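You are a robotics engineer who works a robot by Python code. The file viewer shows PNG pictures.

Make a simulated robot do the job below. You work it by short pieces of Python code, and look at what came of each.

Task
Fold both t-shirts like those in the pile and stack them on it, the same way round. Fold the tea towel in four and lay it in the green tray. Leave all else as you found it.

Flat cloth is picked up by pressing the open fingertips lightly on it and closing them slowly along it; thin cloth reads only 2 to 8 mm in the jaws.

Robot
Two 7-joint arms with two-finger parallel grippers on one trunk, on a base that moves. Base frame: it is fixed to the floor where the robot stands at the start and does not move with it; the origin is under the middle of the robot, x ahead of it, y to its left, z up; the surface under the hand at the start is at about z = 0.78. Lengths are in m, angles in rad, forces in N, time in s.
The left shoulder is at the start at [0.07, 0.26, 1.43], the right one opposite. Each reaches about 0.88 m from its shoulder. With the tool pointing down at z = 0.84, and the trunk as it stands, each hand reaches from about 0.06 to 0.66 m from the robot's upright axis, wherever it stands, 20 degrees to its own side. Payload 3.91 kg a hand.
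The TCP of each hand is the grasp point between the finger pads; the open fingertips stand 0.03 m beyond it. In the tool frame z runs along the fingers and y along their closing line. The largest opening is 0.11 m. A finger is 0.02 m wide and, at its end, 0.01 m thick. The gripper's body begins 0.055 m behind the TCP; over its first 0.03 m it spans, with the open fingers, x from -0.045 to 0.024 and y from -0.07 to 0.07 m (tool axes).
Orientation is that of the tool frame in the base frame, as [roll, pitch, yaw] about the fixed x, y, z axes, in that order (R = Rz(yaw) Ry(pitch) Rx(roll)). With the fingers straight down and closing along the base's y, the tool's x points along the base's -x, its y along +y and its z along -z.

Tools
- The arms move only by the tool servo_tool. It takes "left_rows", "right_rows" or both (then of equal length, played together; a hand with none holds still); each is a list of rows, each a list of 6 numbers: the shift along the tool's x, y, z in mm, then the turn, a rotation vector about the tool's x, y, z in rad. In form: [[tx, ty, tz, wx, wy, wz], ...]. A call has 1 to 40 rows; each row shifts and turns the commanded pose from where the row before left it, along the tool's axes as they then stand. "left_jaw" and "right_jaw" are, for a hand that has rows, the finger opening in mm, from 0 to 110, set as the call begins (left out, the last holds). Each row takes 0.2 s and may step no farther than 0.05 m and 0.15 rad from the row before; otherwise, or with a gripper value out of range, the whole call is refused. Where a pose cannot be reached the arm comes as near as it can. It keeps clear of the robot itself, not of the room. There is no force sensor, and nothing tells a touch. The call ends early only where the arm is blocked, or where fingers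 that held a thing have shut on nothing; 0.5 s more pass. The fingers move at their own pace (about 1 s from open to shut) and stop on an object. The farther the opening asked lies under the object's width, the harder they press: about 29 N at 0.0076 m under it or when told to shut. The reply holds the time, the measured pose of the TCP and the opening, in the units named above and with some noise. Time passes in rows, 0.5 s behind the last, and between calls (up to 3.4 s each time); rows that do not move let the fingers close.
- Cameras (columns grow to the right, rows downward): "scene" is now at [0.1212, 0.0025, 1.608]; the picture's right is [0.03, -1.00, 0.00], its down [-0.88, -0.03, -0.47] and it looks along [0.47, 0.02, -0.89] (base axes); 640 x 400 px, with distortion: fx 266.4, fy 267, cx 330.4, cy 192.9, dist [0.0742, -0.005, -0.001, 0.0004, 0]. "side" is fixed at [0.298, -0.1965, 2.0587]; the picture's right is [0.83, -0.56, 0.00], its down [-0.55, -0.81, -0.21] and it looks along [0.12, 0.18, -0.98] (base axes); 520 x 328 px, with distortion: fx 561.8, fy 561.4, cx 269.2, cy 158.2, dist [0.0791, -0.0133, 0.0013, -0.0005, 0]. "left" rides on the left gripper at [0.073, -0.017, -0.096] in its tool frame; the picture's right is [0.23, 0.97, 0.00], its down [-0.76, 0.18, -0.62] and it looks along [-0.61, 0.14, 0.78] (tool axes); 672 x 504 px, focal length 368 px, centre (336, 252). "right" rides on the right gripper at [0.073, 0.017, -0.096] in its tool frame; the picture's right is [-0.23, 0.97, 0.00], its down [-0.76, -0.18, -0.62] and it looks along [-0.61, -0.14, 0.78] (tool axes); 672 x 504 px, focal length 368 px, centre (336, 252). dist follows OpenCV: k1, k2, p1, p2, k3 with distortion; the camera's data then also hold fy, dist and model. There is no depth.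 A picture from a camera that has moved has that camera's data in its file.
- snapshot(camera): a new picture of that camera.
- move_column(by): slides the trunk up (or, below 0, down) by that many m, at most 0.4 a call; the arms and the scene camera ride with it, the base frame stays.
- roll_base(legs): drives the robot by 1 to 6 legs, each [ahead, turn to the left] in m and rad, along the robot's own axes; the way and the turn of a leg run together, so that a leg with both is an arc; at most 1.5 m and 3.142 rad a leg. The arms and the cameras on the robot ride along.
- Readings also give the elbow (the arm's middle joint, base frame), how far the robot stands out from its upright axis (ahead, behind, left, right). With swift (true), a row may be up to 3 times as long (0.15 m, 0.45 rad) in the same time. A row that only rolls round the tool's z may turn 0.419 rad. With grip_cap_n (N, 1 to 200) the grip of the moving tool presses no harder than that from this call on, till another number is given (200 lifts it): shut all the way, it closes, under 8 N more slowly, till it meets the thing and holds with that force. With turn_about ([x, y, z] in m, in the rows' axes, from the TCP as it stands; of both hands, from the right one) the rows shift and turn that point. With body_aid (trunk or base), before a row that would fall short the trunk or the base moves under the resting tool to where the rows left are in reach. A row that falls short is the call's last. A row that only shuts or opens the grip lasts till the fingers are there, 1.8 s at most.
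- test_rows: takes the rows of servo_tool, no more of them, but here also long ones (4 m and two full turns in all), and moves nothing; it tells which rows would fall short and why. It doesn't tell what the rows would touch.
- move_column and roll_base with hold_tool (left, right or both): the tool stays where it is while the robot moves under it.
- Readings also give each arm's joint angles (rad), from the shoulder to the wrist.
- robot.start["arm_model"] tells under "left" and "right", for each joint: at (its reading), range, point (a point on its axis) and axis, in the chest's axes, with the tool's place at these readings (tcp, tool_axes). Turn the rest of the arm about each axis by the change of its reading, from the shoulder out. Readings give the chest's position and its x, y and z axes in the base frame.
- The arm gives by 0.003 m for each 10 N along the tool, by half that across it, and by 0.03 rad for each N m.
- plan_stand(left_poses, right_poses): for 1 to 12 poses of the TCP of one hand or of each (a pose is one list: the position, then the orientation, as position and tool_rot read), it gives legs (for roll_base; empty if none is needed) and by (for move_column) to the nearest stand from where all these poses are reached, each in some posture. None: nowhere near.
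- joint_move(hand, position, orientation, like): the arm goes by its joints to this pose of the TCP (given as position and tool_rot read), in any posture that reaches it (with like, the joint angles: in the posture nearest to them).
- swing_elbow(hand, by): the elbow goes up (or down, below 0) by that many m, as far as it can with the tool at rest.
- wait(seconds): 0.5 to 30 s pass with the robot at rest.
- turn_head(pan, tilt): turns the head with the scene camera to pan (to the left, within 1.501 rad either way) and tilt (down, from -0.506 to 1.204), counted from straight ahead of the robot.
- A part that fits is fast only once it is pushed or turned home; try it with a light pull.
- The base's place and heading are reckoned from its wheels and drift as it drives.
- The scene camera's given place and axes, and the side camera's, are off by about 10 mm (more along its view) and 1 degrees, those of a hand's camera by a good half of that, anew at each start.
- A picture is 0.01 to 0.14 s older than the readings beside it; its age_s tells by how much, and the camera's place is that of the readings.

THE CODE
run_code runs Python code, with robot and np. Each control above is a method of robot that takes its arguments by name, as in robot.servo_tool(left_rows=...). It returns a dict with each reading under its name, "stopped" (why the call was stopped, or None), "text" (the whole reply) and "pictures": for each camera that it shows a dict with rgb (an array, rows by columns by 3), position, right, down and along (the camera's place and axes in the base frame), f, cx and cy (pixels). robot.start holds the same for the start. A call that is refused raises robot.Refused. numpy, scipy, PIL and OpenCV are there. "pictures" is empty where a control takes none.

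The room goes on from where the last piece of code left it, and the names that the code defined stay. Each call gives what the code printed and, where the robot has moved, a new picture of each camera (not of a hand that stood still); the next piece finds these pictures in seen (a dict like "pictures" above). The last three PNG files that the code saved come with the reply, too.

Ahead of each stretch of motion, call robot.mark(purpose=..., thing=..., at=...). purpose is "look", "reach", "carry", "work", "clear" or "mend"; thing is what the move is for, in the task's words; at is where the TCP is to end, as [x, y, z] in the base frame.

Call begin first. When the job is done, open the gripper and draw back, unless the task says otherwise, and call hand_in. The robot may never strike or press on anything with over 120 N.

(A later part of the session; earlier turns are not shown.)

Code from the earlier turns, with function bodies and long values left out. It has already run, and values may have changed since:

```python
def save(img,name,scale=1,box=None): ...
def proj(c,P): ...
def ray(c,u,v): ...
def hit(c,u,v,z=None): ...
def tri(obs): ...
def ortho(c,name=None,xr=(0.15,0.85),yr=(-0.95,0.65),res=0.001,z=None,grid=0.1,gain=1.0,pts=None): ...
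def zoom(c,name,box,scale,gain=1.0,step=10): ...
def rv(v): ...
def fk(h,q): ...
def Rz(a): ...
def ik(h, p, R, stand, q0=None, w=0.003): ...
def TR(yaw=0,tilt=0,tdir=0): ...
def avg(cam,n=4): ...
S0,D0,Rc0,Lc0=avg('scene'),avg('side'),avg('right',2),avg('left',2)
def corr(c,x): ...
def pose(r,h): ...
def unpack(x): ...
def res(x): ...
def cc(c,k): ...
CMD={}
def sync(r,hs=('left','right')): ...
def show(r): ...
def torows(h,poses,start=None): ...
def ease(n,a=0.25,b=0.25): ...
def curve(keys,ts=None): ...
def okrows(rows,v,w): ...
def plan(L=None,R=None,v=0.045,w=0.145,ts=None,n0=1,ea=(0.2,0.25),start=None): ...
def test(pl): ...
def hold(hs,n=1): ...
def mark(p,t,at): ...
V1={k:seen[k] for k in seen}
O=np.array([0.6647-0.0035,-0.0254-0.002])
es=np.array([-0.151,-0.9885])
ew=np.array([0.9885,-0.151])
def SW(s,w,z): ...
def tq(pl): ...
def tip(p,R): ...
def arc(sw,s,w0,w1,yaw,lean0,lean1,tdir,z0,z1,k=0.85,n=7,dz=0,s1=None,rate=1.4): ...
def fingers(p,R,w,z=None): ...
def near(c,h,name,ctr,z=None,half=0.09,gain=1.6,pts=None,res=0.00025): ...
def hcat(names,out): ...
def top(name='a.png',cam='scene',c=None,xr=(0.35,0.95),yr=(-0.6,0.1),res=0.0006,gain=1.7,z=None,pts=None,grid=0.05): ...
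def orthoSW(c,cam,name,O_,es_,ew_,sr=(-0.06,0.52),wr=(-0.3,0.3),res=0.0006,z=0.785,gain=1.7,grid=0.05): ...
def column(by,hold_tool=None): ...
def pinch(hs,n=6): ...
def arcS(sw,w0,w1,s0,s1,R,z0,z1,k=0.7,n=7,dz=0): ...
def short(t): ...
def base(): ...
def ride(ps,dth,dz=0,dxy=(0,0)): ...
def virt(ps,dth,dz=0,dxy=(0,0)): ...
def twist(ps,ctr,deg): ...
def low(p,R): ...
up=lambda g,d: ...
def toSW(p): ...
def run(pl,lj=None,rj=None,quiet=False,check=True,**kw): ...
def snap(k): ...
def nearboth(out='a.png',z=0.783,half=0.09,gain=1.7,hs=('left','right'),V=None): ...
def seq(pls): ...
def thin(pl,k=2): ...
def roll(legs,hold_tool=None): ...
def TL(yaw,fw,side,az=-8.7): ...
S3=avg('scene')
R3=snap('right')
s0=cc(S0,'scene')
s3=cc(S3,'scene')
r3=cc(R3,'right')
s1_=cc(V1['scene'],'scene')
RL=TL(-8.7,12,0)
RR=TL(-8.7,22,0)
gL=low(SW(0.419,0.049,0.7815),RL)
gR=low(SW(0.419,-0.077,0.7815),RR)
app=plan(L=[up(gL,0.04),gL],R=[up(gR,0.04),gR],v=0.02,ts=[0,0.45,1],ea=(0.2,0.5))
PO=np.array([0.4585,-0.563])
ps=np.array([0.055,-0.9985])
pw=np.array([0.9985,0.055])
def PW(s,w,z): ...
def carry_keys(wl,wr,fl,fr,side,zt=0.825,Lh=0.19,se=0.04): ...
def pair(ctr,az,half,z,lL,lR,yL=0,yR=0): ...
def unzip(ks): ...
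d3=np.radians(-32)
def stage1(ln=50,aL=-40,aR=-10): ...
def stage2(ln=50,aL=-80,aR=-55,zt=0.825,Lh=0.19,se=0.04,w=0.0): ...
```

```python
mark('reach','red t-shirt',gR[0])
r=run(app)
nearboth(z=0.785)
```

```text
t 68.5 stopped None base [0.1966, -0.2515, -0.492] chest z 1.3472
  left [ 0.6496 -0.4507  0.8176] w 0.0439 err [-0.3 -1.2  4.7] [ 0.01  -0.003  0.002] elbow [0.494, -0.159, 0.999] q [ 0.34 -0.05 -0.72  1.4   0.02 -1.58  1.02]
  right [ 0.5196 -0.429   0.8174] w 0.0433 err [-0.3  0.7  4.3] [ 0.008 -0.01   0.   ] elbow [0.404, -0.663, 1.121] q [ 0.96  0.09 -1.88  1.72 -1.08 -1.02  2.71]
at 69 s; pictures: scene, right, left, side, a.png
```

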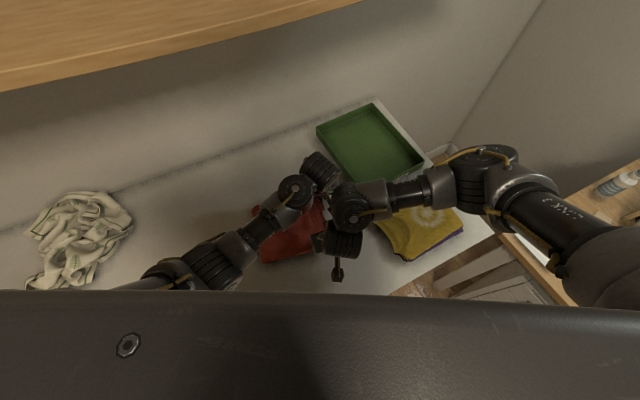

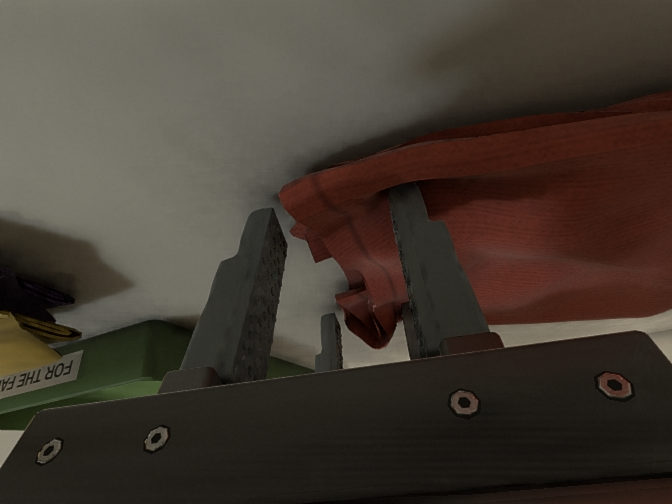

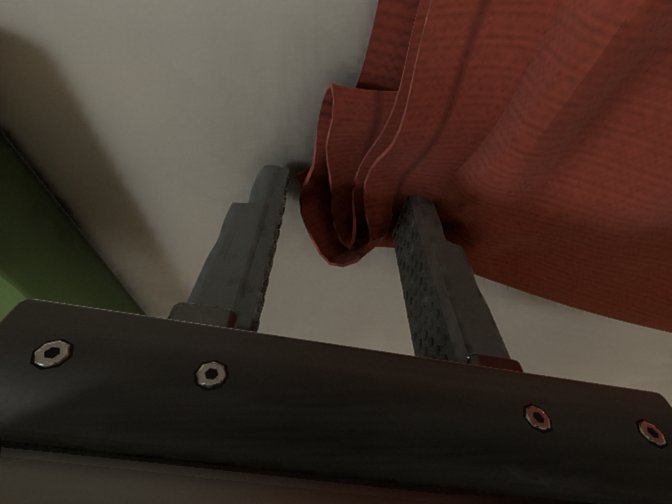

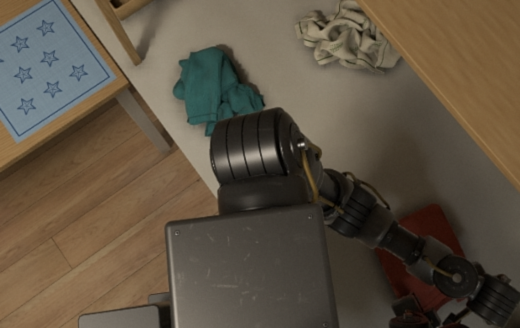

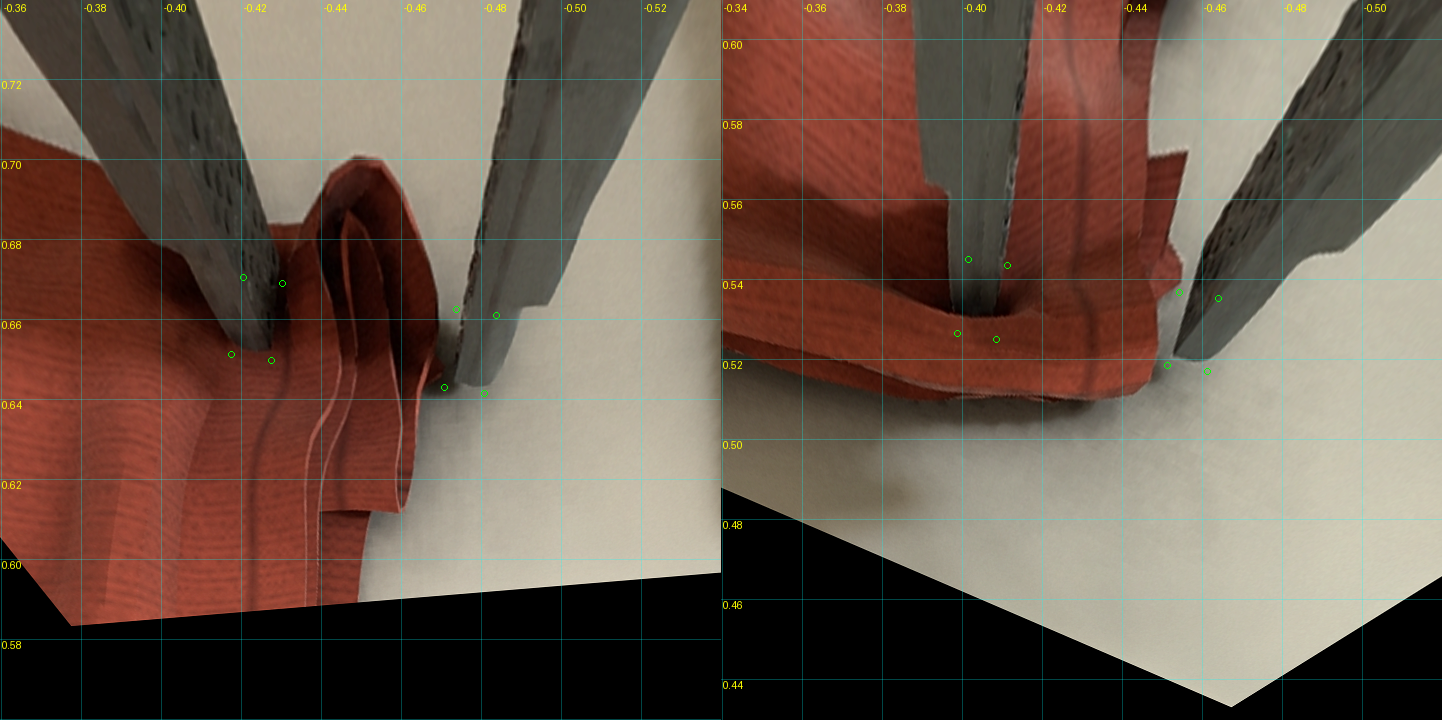

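```python
def retilt(g,R): return tip(g[0]+0.03*g[1][:,2],R)
gL2=retilt(gL,TL(-8.7,12,8)); gR2=retilt(gR,TL(-8.7,22,8))
gL2=(gL2[0]+np.r_[es*0.002,0.0003],gL2[1]); gR2=(gR2[0]+np.r_[es*0.002,0.0003],gR2[1])
mark('work','red t-shirt',gR2[0])
r=run(plan(L=[gL2],R=[gR2],n0=2))
r=run(hold(['left','right'],9),lj=0,rj=0,grip_cap_n=7.9)
```

```text
t 69.8 stopped None base [0.1965, -0.2514, -0.49] chest z 1.3467
  left [ 0.6493 -0.4557  0.8153] w 0.0439 err [ 0.3 -0.2  2.4] [ 0.005 -0.005  0.003] elbow [0.511, -0.181, 1.012] q [ 0.42 -0.07 -0.82  1.28  0.04 -1.66  1.07]
  right [ 0.5194 -0.434   0.8152] w 0.0437 err [0.4 1.5 2.1] [ 0.001 -0.002 -0.001] elbow [0.385, -0.701, 1.127] q [ 0.98  0.2  -1.92  1.78 -0.78 -0.94  2.5 ]
t 74.7 stopped None base [0.1965, -0.2514, -0.49] chest z 1.3469
  left [ 0.6485 -0.4554  0.8166] w 0.0105 err [-0.5  0.1  3.7] [0.006 0.    0.003] elbow [0.51, -0.181, 1.012] q [ 0.42 -0.07 -0.82  1.28  0.04 -1.67  1.07]
  right [ 0.5192 -0.4338  0.8165] w 0.0077 err [0.2 1.7 3.4] [-0.    -0.007 -0.001] elbow [0.384, -0.702, 1.126] q [ 0.97  0.21 -1.92  1.78 -0.77 -0.95  2.49]
at 75 s; pictures: scene, right, left, side
```

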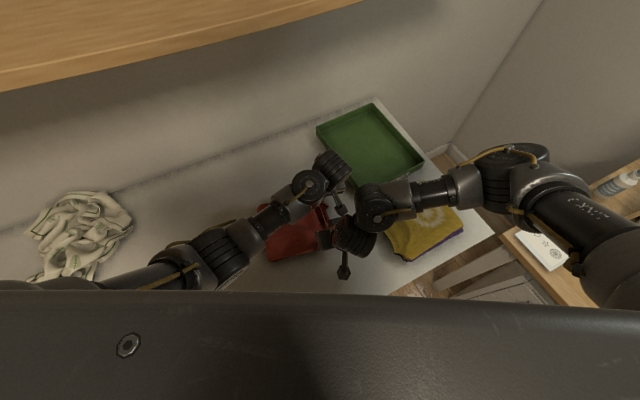

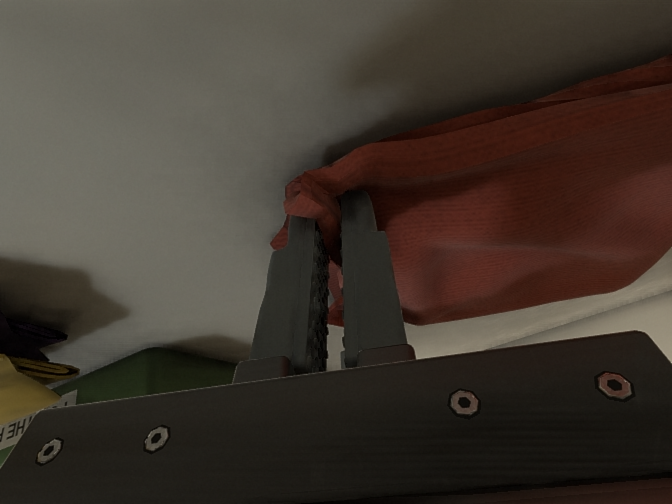

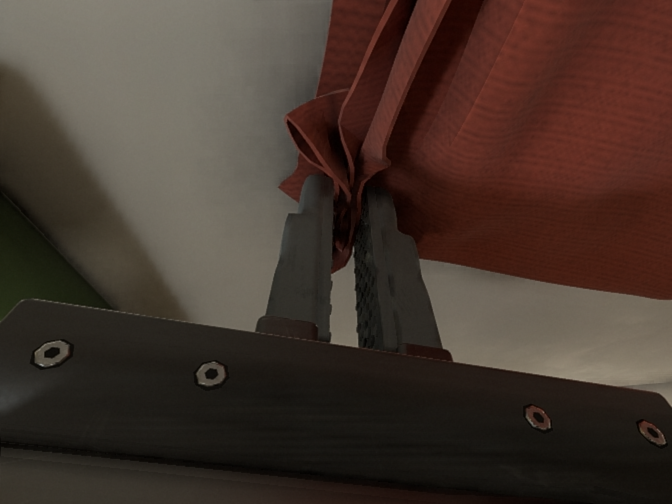

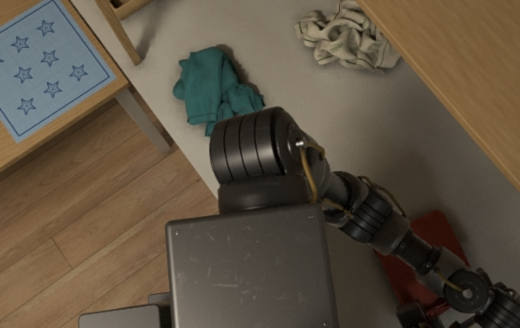

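```python
r=run(hold(['left','right'],2),lj=0,rj=0,grip_cap_n=28)
mark('carry','red t-shirt',PW(0.04,-0.064,0.88))
r=column(0.04)
zoom(snap('left'),'a.png',(200,0,560,300),3,1.8,0)
zoom(snap('right'),'b.png',(200,60,560,360),3,1.8,0)
```

```text
t 76.7 stopped None base [0.1965, -0.2514, -0.49] chest z 1.3468
  left [ 0.6488 -0.4557  0.8169] w 0.0048 err [-0.2 -0.2  4. ] [ 0.006 -0.003  0.003] elbow [0.511, -0.182, 1.013] q [ 0.42 -0.07 -0.82  1.28  0.04 -1.67  1.07]
  right [ 0.5191 -0.4341  0.8165] w 0.0077 err [0.1 1.4 3.4] [ 0.004 -0.007 -0.002] elbow [0.383, -0.703, 1.126] q [ 0.97  0.21 -1.92  1.78 -0.77 -0.95  2.48]
t 77.9 stopped None base [0.1966, -0.2514, -0.492] chest z 1.3869
  left [ 0.6493 -0.4557  0.8527] w 0.0044 err [ 0.3 -0.2 -0.2] [0.006 0.002 0.008] elbow [0.51, -0.181, 1.052] q [ 0.42 -0.07 -0.81  1.27  0.02 -1.66  1.09]
  right [ 0.5195 -0.4353  0.8526] w 0.006 err [ 0.5  0.2 -0.5] [-0.001 -0.002  0.   ] elbow [0.386, -0.701, 1.167] q [ 0.98  0.2  -1.94  1.77 -0.76 -0.94  2.5 ]
at 78 s; pictures: scene, right, left, side, a.png, b.png
```

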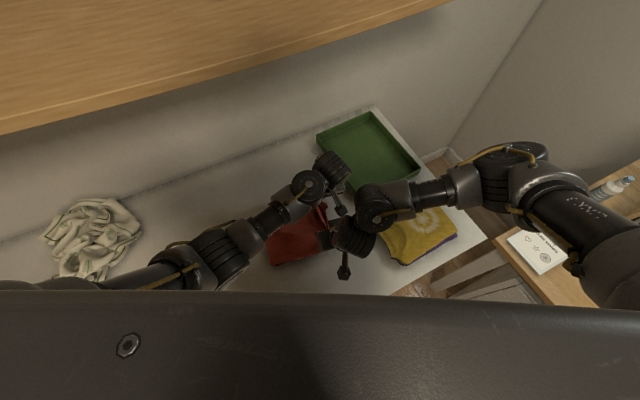

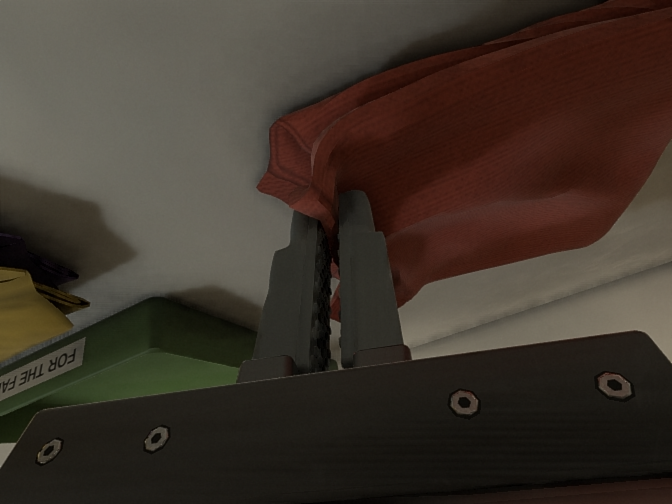

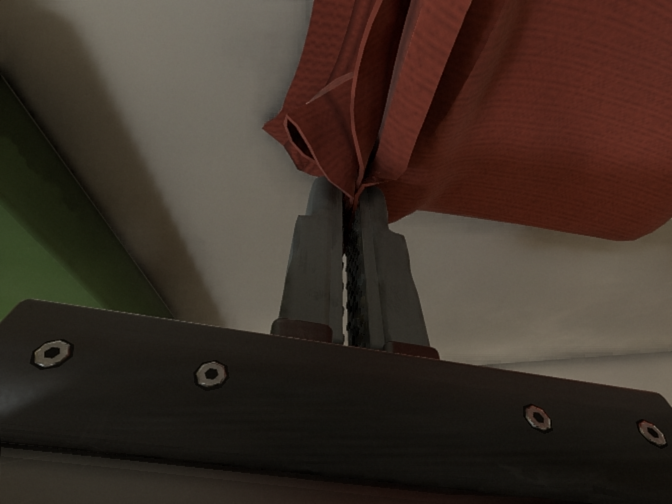

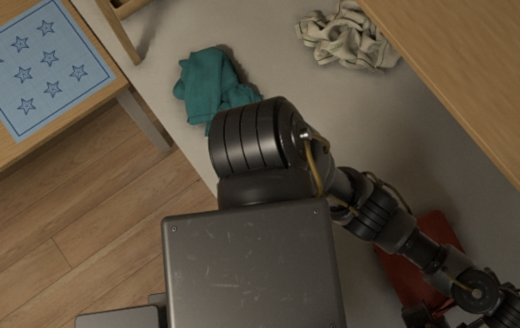

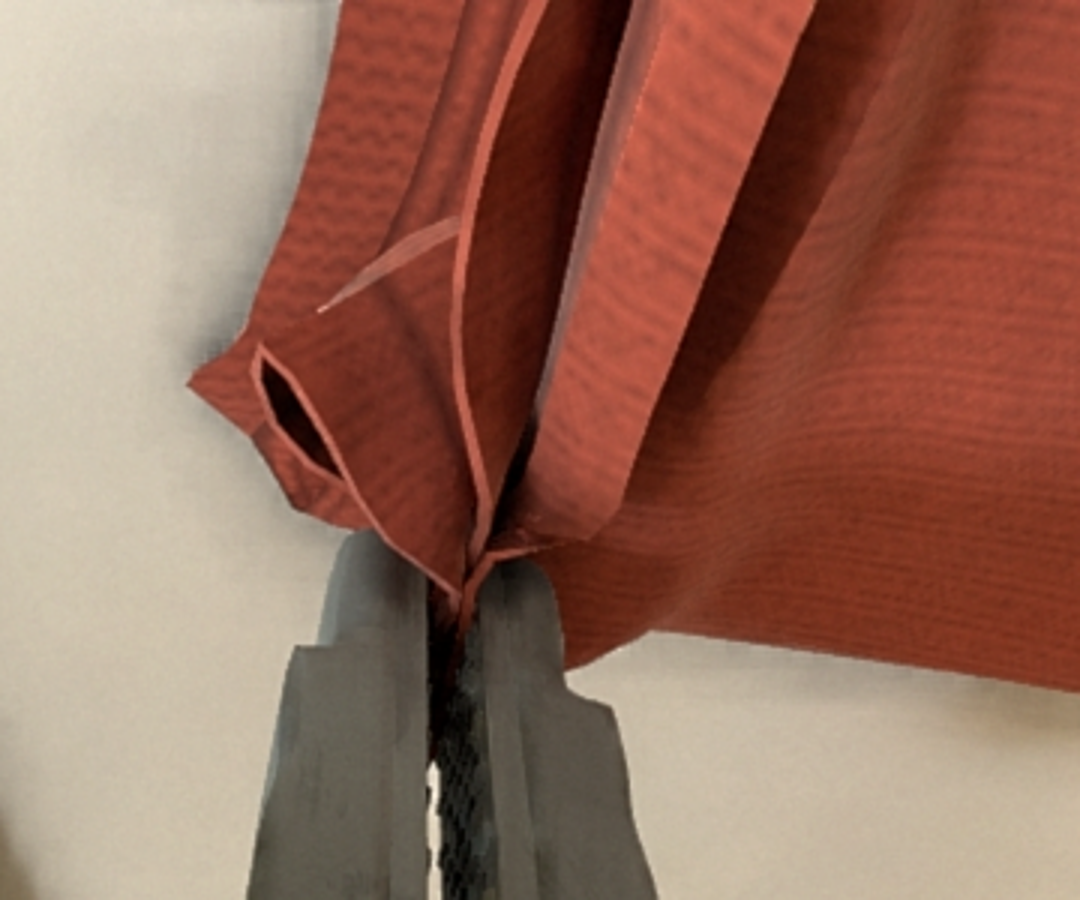

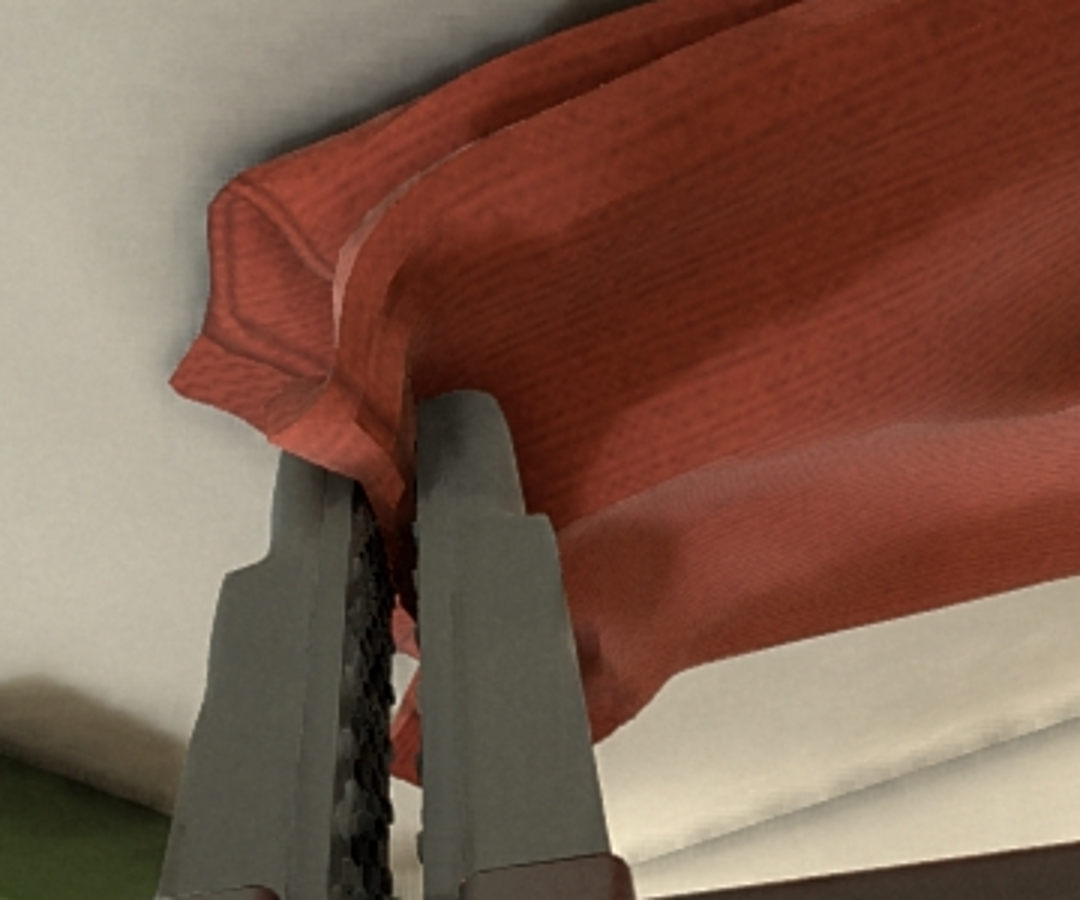

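```python
cl=cc(seen['left'],'left'); cr=cc(seen['right'],'right')
print('collar tips',toSW(hit(cl,263,128,0.783)),toSW(hit(cr,257,187,0.783)),'near corner',toSW(hit(cr,272,125,0.786)),'far corner',toSW(hit(cl,300,170,0.786)))
print('fold far',toSW(hit(cl,640,238,0.795)),toSW(hit(cr,600,243,0.795)))
orthoSW(avg('scene',2),'scene','a.png',O,es,ew,gain=2,sr=(0.12,0.52),wr=(-0.15,0.15),res=0.0004,z=0.795)
for yr,lr in ((-8.7,20),(5,30),(15,30),(25,33)):
  for tz in (0,-0.04):
    RL=TR(-8.7,8,-8.7); RR=TR(yr,lr,yr)
    a=[tip(SW(0.36,0.06,0.85),TR(-8.7,15,-8.7)),low(SW(0.265,0.058,0.83),RL),low(SW(0.265,0.058,0.783),RL)]
    b=[tip(SW(0.36,-0.07,0.85),TR(yr/2,28,yr/2)),low(SW(0.265,-0.078,0.83),RR),low(SW(0.265,-0.078,0.783),RR)]
    print(yr,lr,tz,short(tq({'left':virt(a,0,tz),'right':virt(b,0,tz)})))
```

```text
collar tips [0.4531 0.0584] [ 0.4553 -0.0512] near corner [ 0.4348 -0.0853] far corner [0.4344 0.0761]
fold far [0.2178 0.0898] [0.2218 0.1236]
-8.7 20 0 right: row 2 (row 2: the arm would meet the robot's body; short by 0.006 m and 0.017 rad; the last pose is in reach with the trunk moved by -0.6 m; )
-8.7 20 -0.04 right: row 2, 3 (row 2: the arm would meet the robot's body; short by 0.009 m and 0.017 rad; the last pose is in reach with the trunk moved by -0.55 m; )
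5 30 0 every row is in reach
5 30 -0.04 every row is in reach
15 30 0 every row is in reach
15 30 -0.04 every row is in reach
25 33 0 every row is in reach
25 33 -0.04 every row is in reach
at 78 s; pictures: scene, side, a.png
```

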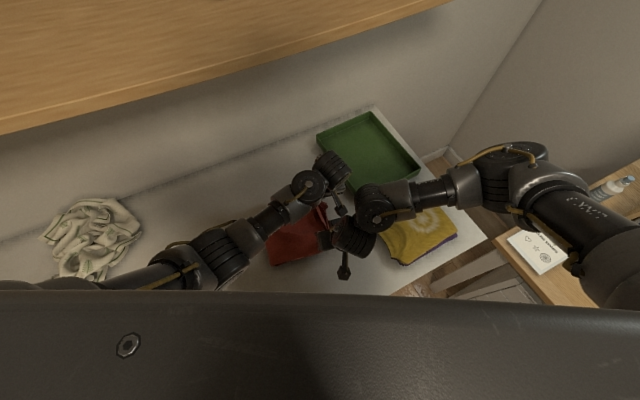

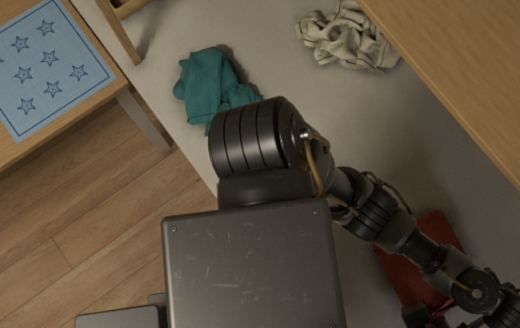

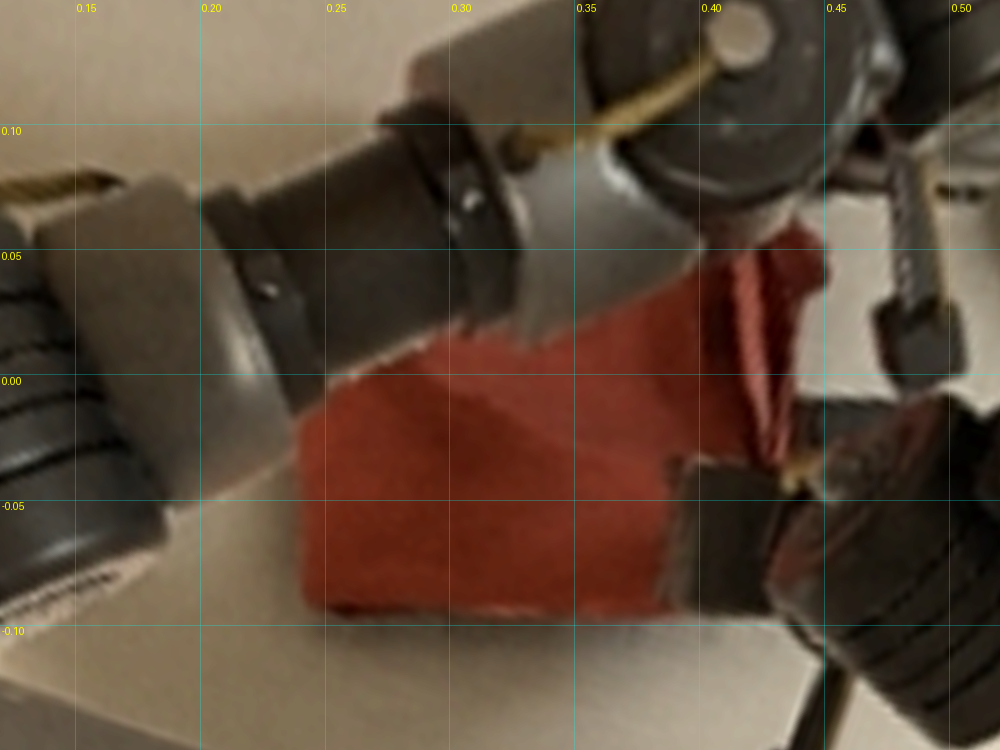

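```python
for h in CMD: print(toSW(CMD[h][0]+0.03*CMD[h][1][:,2]))
RL=TR(-8.7,8,-8.7); RR=TR(3,30,3)
mark('mend','red t-shirt',SW(0.415,-0.066,0.83))
a0=tip(SW(0.414,0.059,0.803),TL(-8.7,12,12)); b0=tip(SW(0.414,-0.066,0.803),TL(-8.7,22,12))
r=run(plan(L=[a0],R=[b0],n0=3),quiet=True)
hL=low(SW(0.255,0.058,0.835),RL); hR=low(SW(0.255,-0.078,0.835),RR)
a=[tip(SW(0.44,0.059,0.808),TL(-8.7,12,8)),tip(SW(0.448,0.059,0.825),TL(-8.7,14,5)),tip(SW(0.40,0.06,0.85),TR(-8.7,16,-8.7)),hL]
b=[tip(SW(0.44,-0.066,0.808),TL(-8.7,22,8)),tip(SW(0.448,-0.066,0.825),TL(-8.7,24,5)),tip(SW(0.40,-0.068,0.85),TR(-4,28,-4)),hR]
p1=plan(L=a,R=b,v=0.04,ts=[0,0.2,0.36,0.58,1])
pl_=seq([{'left':[up(a0,0.001),up(a0,0.003)],'right':[up(b0,0.001),up(b0,0.003)]},p1])
r=run(pl_,lj=40,rj=40,grip_cap_n=200)
orthoSW(avg('scene',2),'scene','a.png',O,es,ew,gain=2,sr=(0.12,0.52),wr=(-0.15,0.15),res=0.0004,z=0.795)
nearboth('b.png',z=0.792)
```

```text
[0.421  0.0588]
[ 0.421  -0.0677]
t 82.4 stopped None base [0.1965, -0.2514, -0.492] chest z 1.3873
  left [ 0.6853 -0.289   0.8659] w 0.0405 err [-0.4  0.1 -0.2] [-0.002 -0.001 -0.004] elbow [0.437, -0.071, 1.012] q [ 0.07  0.05 -0.26  1.76 -0.06 -1.69  0.65]
  right [ 0.5393 -0.2677  0.8661] w 0.0399 err [0.  0.3 0.1] [-0.001  0.004  0.   ] elbow [0.416, -0.539, 1.13] q [ 0.81 -0.22 -1.87  1.5  -0.96 -1.19  2.41]
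at 82 s; pictures: scene, right, left, side, a.png, b.png
```

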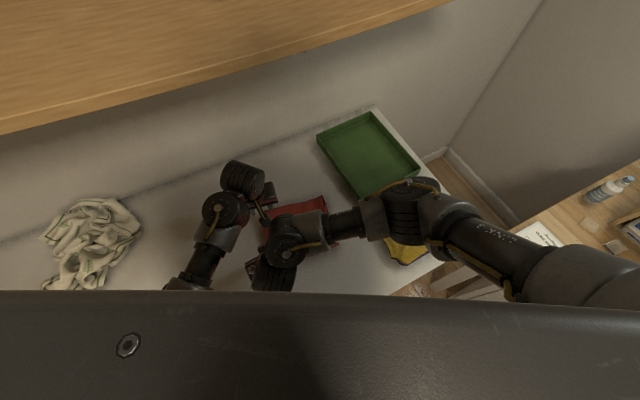

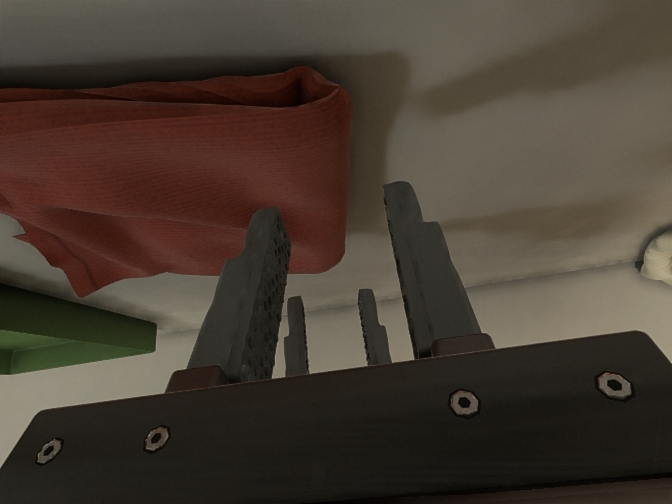

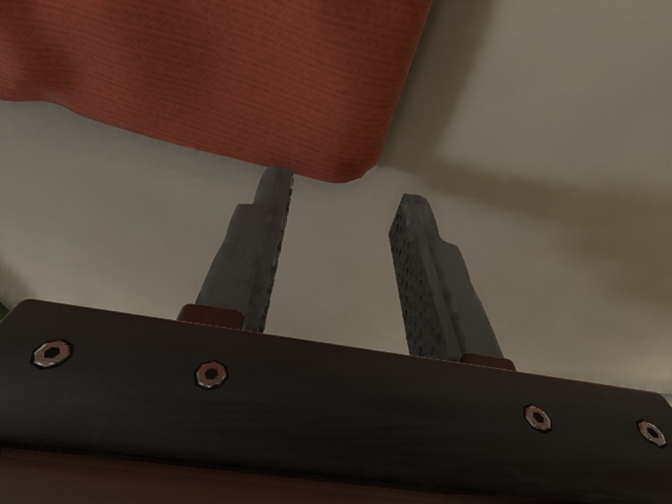

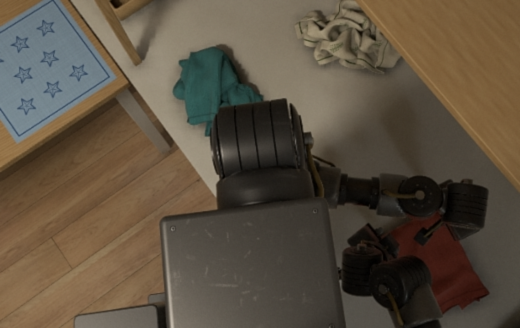

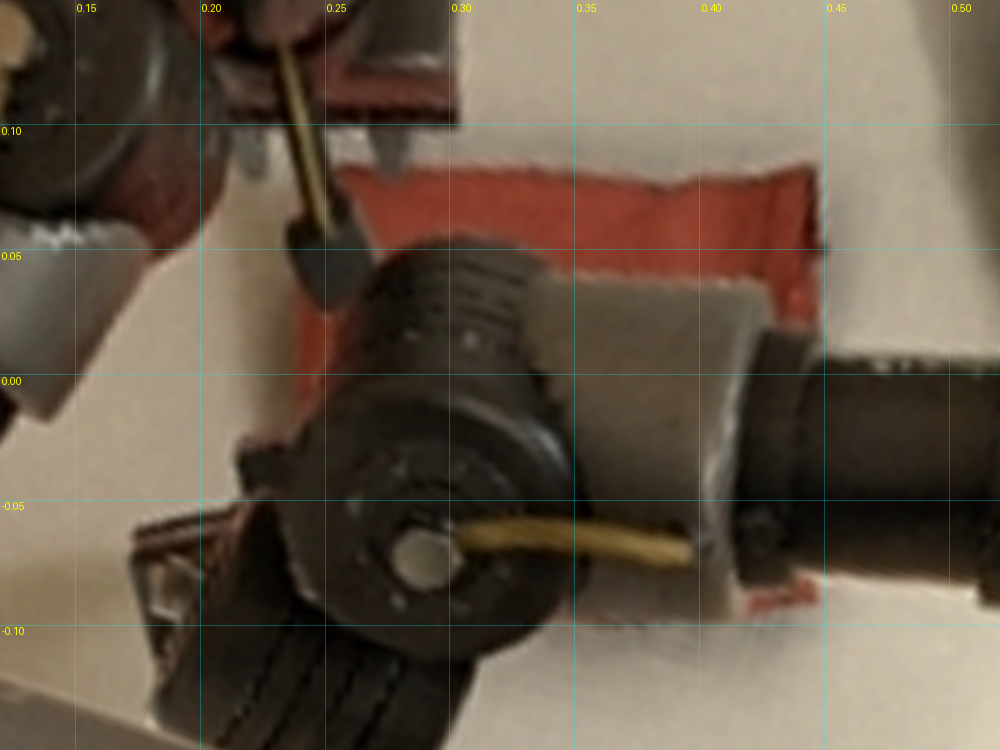

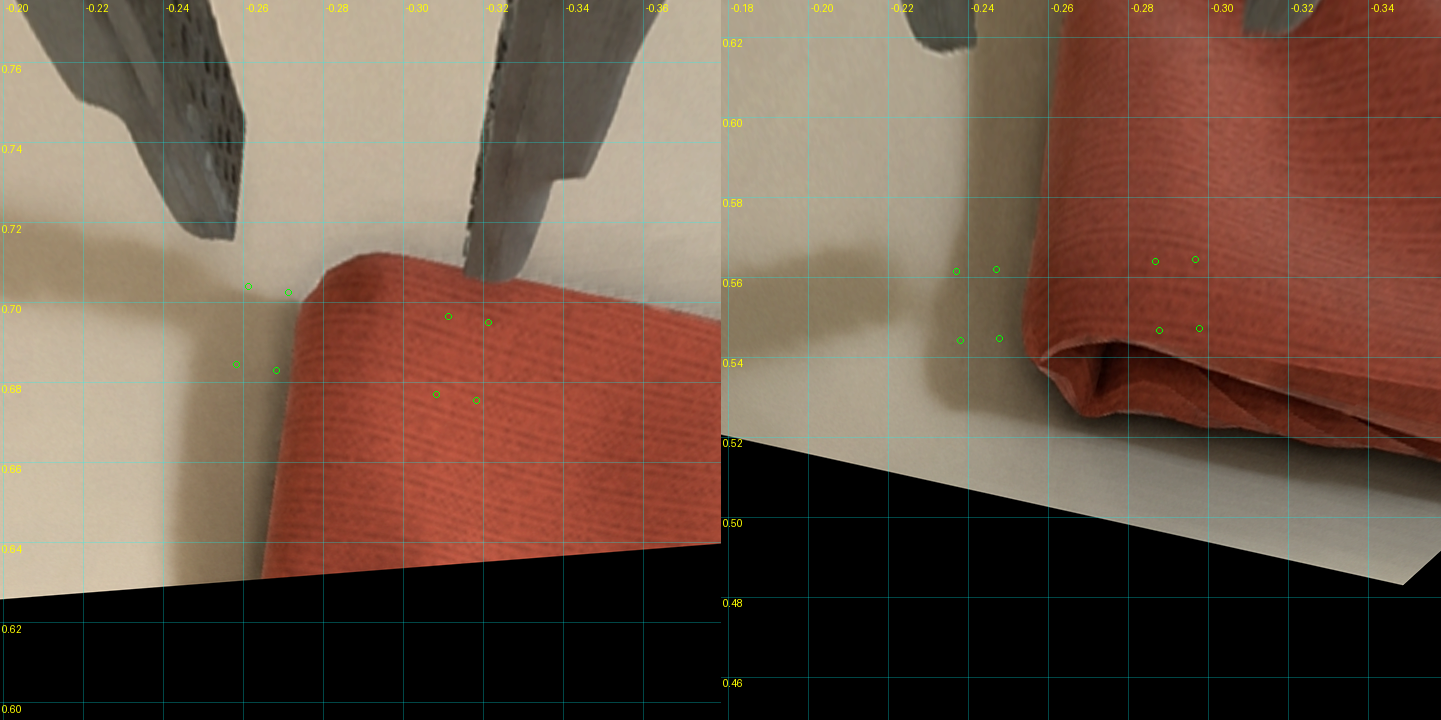

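```python
gL=low(SW(0.256,0.052,0.7838),RL); gR=low(SW(0.257,-0.078,0.7838),RR)
half=np.linalg.norm((gL[0]+0.03*gL[1][:,2]-gR[0]-0.03*gR[1][:,2])[:2])/2; print(half)
d3=np.radians(-38)
def stage1(ln=45,aL=-35,aR=5):
    return [pair(SW(0.30,-0.002,0),-4,half,0.92,(ln*0.6,aL*0.6),(ln*0.85,aR)),pair((0.625,-0.355),18,half,1.025,(ln,aL),(ln,aR))]
def stage2(ln=45,aL=-80,aR=-45,zt=0.818,Lh=0.183,s0=0.015,w=0.0):
    ks=[pair(PW(s0,w,0),3,half,zt+Lh+0.008,(ln,aL),(ln,aR))]
    for th,f in ((20,0.85),(45,0.55),(65,0.3),(82,0.15)):
        t_=np.radians(th); ks.append(pair(PW(s0+(Lh-0.006)*np.sin(t_),w,0),3,half,zt+(Lh-0.006)*np.cos(t_),(ln*f,aL),(ln*max(f,0.35),aR*f)))
    return ks
for ln,aL,aR,bL,bR in ((45,-35,5,-80,-45),(52,-35,5,-75,-40),(40,-30,0,-75,-40)):
    a,b=unzip(stage1(ln,aL,aR)); a2,b2=unzip(stage2(ln,bL,bR))
    print(ln,aL,aR,short(tq({'left':[gL]+virt(a,0,0.042)+virt(a2,d3,0.042),'right':[gR]+virt(b,0,0.042)+virt(b2,d3,0.042)})))
mark('reach','red t-shirt',gR[0])
r=run(plan(L=[gL],R=[gR],n0=5,ea=(0.1,0.6)))
mark('work','red t-shirt',gR[0])
r=pinch(['left','right'],8)
```

```text
0.06570987349263768
45 -35 5 left: row 4, 5 (row 4: joint 3, 7 at its end (1 is at the shoulder); short by 0.023 m and 0.192 rad; another posture of the arm reaches the last pose; )
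52 -35 5 every row is in reach
40 -30 0 right: row 6, 7 (row 6: the arm would meet the robot's body; short by 0.04 m and 0.122 rad; another posture of the arm reaches the last pose; )
t 83.7 stopped None base [0.1966, -0.2515, -0.49] chest z 1.3879
  left [ 0.6801 -0.2892  0.8179] w 0.0401 err [ 0.5 -0.   3. ] [-0.006 -0.004 -0.001] elbow [0.434, -0.064, 1.012] q [ 0.06  0.07 -0.29  1.62 -0.04 -1.53  0.67]
  right [ 0.5387 -0.2692  0.8182] w 0.0399 err [-0.3  0.8  3.4] [-0.005 -0.002 -0.002] elbow [0.413, -0.534, 1.127] q [ 0.81 -0.23 -2.04  1.38 -0.64 -1.1   2.26]
slow [0.0141, 0.0136]
t 89.4 stopped None base [0.1965, -0.2514, -0.49] chest z 1.3876
  left [ 0.679  -0.2896  0.8182] w 0.0077 err [-0.6 -0.4  3.3] [-0.002 -0.005  0.002] elbow [0.435, -0.064, 1.012] q [ 0.06  0.07 -0.3   1.62 -0.04 -1.54  0.68]
  right [ 0.5388 -0.2695  0.818 ] w 0.0063 err [-0.2  0.5  3.2] [ 0.002 -0.008  0.001] elbow [0.413, -0.536, 1.127] q [ 0.81 -0.22 -2.05  1.38 -0.62 -1.1   2.25]
at 89 s; pictures: scene, right, left, side
```

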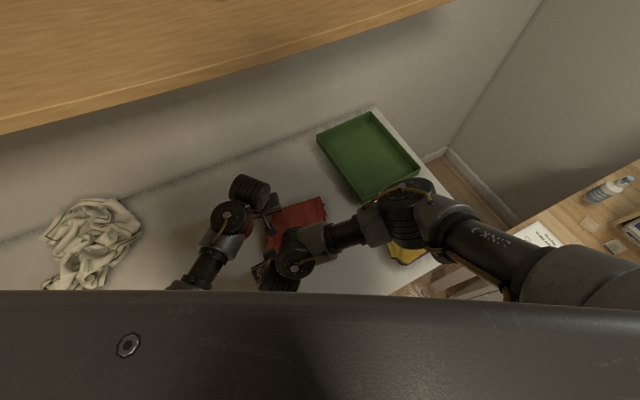

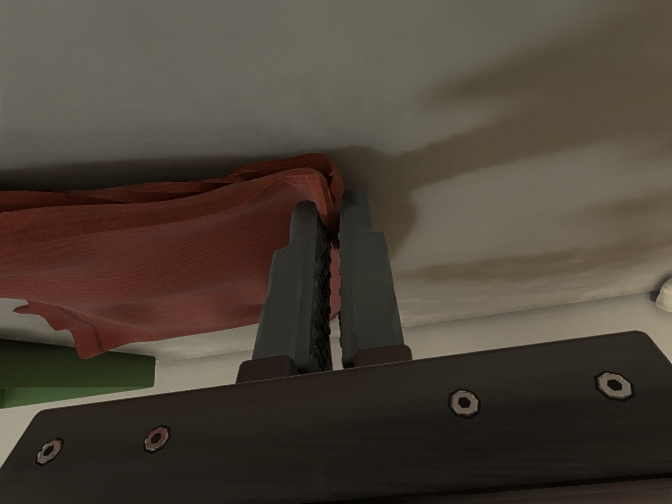

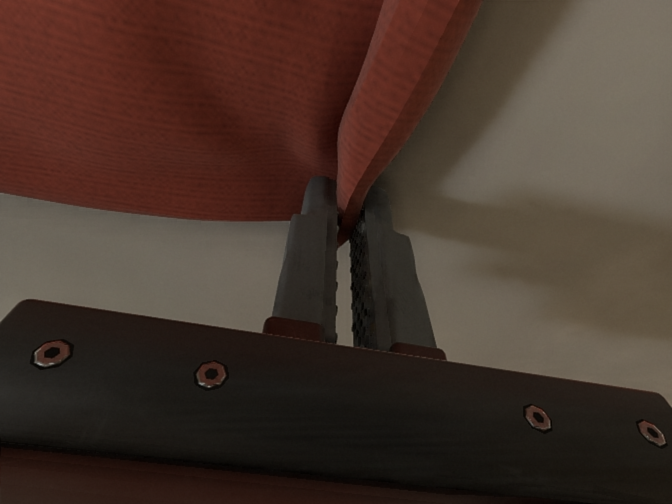

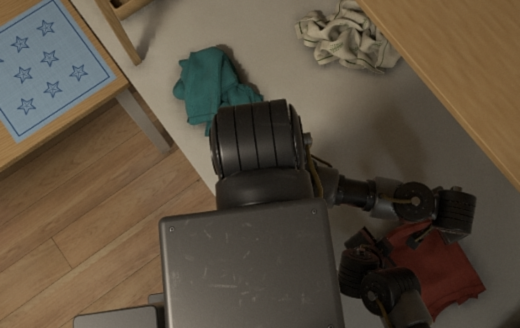

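```python
mark('carry','red t-shirt',PW(0.19,-0.066,0.87))
r=column(0.041)
a,b=unzip(stage1(52,-35,5))
def stage2(ln=52,aL=-75,aR=-40,zt=0.818,Lh=0.183,s0=0.015,w=0.0):
    ks=[pair(PW(s0,w,0),3,half,zt+Lh+0.008,(ln,aL),(ln,aR))]
    for th,lL,lR in ((20,(44,-72),(46,-36)),(45,(30,-65),(38,-25)),(65,(17,-50),(32,-12)),(82,(8,-20),(28,0))):
        t_=np.radians(th); ks.append(pair(PW(s0+(Lh-0.006)*np.sin(t_),w,0),3,half,zt+(Lh-0.006)*np.cos(t_),lL,lR))
    return ks
p1=plan(L=a,R=b,v=0.035)
a2,b2=unzip(stage2())
print(len(p1['left']),short(tq(seq([p1,{'left':virt(a2,d3),'right':virt(b2,d3)}]))))
r=run(p1)
```

```text
t 90.5 stopped None base [0.1965, -0.2514, -0.492] chest z 1.4284
  left [ 0.6796 -0.2891  0.855 ] w 0.0073 err [-0.   0.1 -0.9] [ 0.    -0.001  0.001] elbow [0.434, -0.064, 1.053] q [ 0.05  0.07 -0.31  1.61 -0.01 -1.53  0.66]
  right [ 0.5389 -0.2697  0.8552] w 0.0061 err [-0.1  0.3 -0.6] [ 0.003 -0.001  0.002] elbow [0.413, -0.534, 1.168] q [ 0.81 -0.23 -2.06  1.37 -0.62 -1.09  2.26]
9 left: row 8, 9, 10, 11 (row 8: joint 3, 7 at its end (1 is at the shoulder); short by 0.003 m and 0.035 rad; another posture of the arm reaches the last pose; )
Traceback (most recent call last):
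  File "code57", line 13, in <module>
    r=run(p1)
  File "code37", line 6, in run
    if not t.startswith('every'): raise RuntimeError('not run: '+t)
                                  ^^^^^^^^^^^^^^^^^^^^^^^^^^^^^^^^^
RuntimeError: not run: left hand would fall short: row 8 (row 8: joint 3, 7 at its end (1 is at the shoulder); short by 0.003 m and 0.035 rad; the last pose is in reach with the trunk moved by -0.05 m; with body_aid the robot looks for a place from which the rows are in reach)
at 91 s; pictures: scene, right, left, side
```

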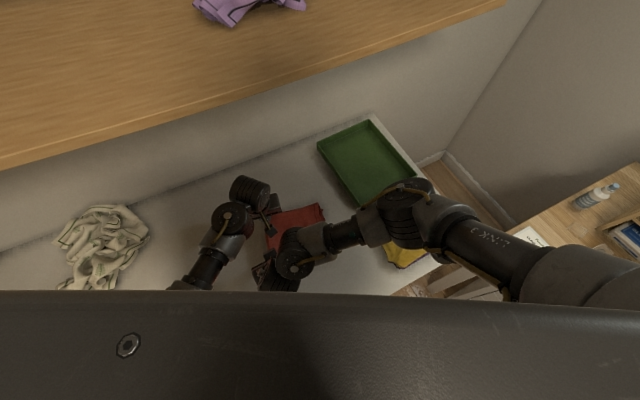

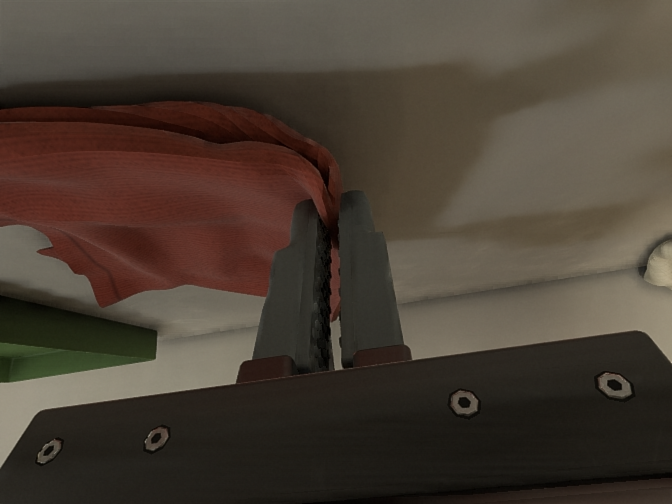

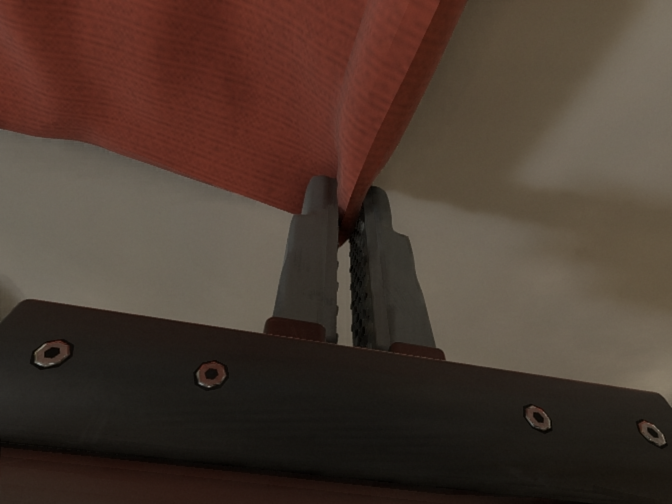

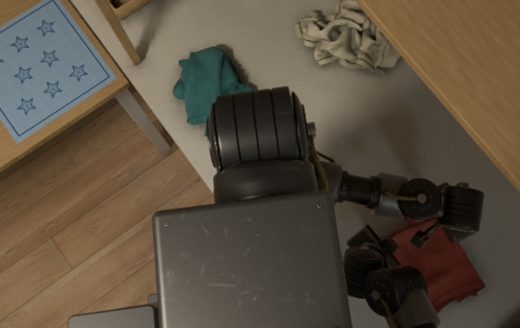

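```python
def stage1(ln,aL,aR,az,ctr,z=1.025):
    return [pair(SW(0.30,0.0,0),-4,half,0.92,(ln*0.7,aL*0.8),(ln*0.85,aR)),pair(ctr,az,half,z,(ln,aL),(ln,aR))]
good=[]
for ln,aL,aR,az,ctr in ((58,-35,5,15,(0.63,-0.365)),(58,-45,0,15,(0.63,-0.365)),(58,-25,10,15,(0.63,-0.365)),(52,-45,0,12,(0.63,-0.365)),(64,-38,0,15,(0.63,-0.365))):
    a,b=unzip(stage1(ln,aL,aR,az,ctr)); p1=plan(L=a,R=b,v=0.035)
    a2,b2=unzip(stage2(ln,-75,-40))
    st2={'left':ride(a[-1:],d3)[0],'right':ride(b[-1:],d3)[0]}
    pa=plan(L=a2[:1],R=b2[:1],start=st2,v=0.03); pb=plan(L=a2[1:],R=b2[1:],start={'left':a2[0],'right':b2[0]},v=0.035)
    al=seq([p1,{h:virt(o,d3) for h,o in seq([pa,pb]).items()}])
    print(ln,aL,aR,az,len(p1['left']),len(pa['left']),len(pb['left']),short(tq(al)))
```

```text
58 -35 5 15 10 5 12 every row is in reach
58 -45 0 15 10 5 12 every row is in reach
58 -25 10 15 10 6 12 left: row 26 (row 26: the arm would meet the robot's body; short by 0.022 m and 0.087 rad; another posture of the arm reaches the last pose; )
52 -45 0 12 9 5 11 every row is in reach
64 -38 0 15 11 5 13 every row is in reach
at 92 s; pictures: scene, side
```

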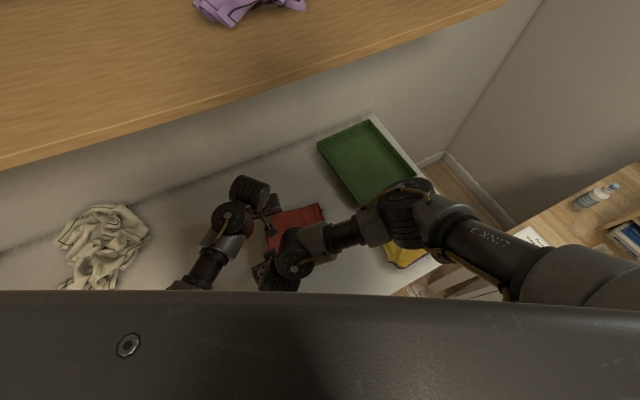

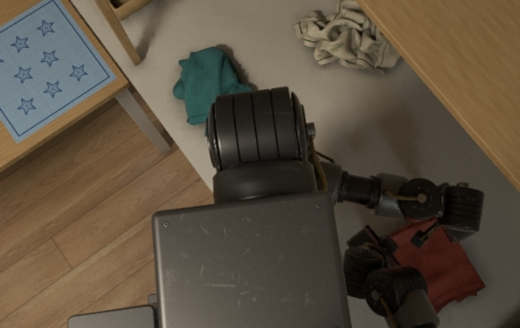

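```python
a,b=unzip(stage1(57,-45,0,15,(0.63,-0.365))); p1=plan(L=a,R=b,v=0.035)
mark('carry','red t-shirt',PW(0.19,-0.066,0.87))
r=run(p1)
```

```text
t 94.2 stopped None base [0.1965, -0.2514, -0.49] chest z 1.4287
  left [ 0.6759 -0.3303  1.0411] w 0.0071 err [ 0.2 -0.1 -0.2] [ 0.002  0.003 -0.001] elbow [0.434, 0.053, 1.069] q [-0.09  0.37 -0.57  2.2   0.22 -0.98  1.26]
  right [ 0.5416 -0.3822  1.0415] w 0.006 err [ 0.2 -0.2  0.2] [0.001 0.001 0.003] elbow [0.45, -0.653, 1.262] q [ 1.16  0.   -2.14  2.1  -0.56 -1.66  2.19]
at 94 s; pictures: scene, right, left, side
```

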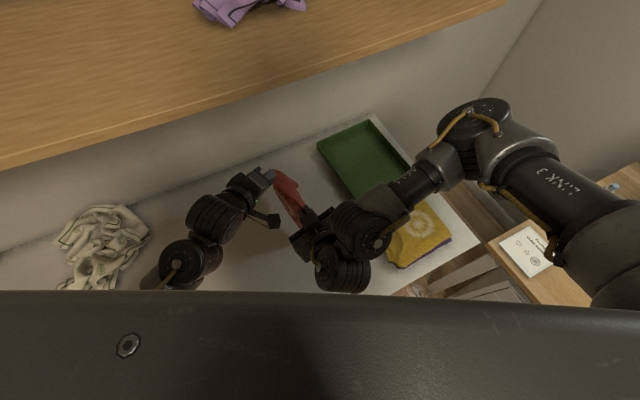

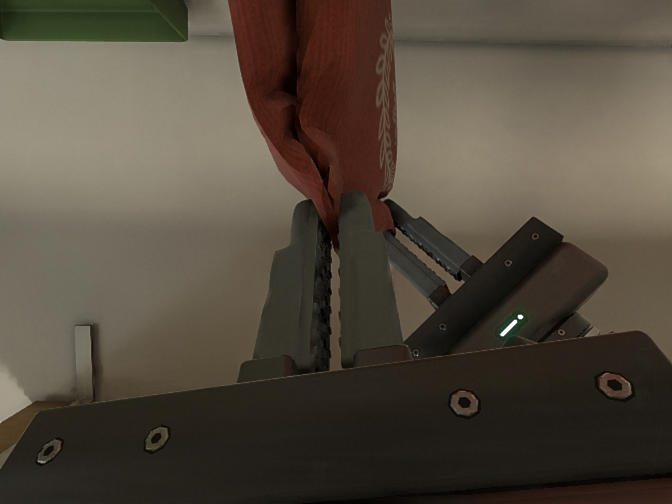

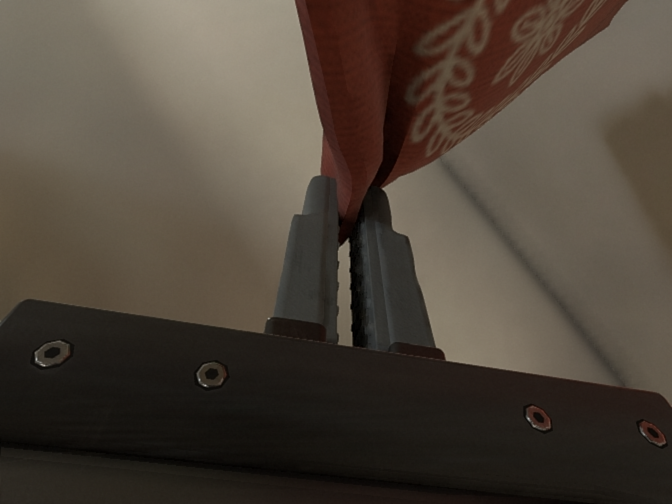

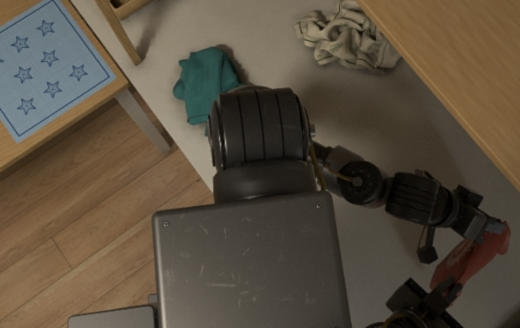

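```python
r=roll([[0,d3]])
top('a.png',c=avg('scene',2),xr=(0.28,0.72),yr=(-0.9,-0.4),res=0.0005,z=0.818,gain=1.5,pts=[PW(0,0.053,0),PW(0,-0.053,0),PW(0.222,0.087,0),PW(0.222,-0.087,0),PW(0.025,0.087,0),PW(0.025,-0.087,0)])
```

```text
t 98.4 stopped None base [0.1974, -0.2522, -1.158] chest z 1.4287
  left [ 0.524  -0.6106  1.0408] w 0.0071 err [0. 0. 0.] [0. 0. 0.] elbow [0.57, -0.159, 1.068] q [-0.09  0.36 -0.57  2.19  0.23 -0.97  1.25]
  right [ 0.3875 -0.5675  1.0411] w 0.0058 err [0. 0. 0.] [0. 0. 0.] elbow [0.144, -0.722, 1.259] q [ 1.15  0.01 -2.13  2.1  -0.55 -1.66  2.17]
at 99 s; pictures: scene, right, left, side, a.png
```

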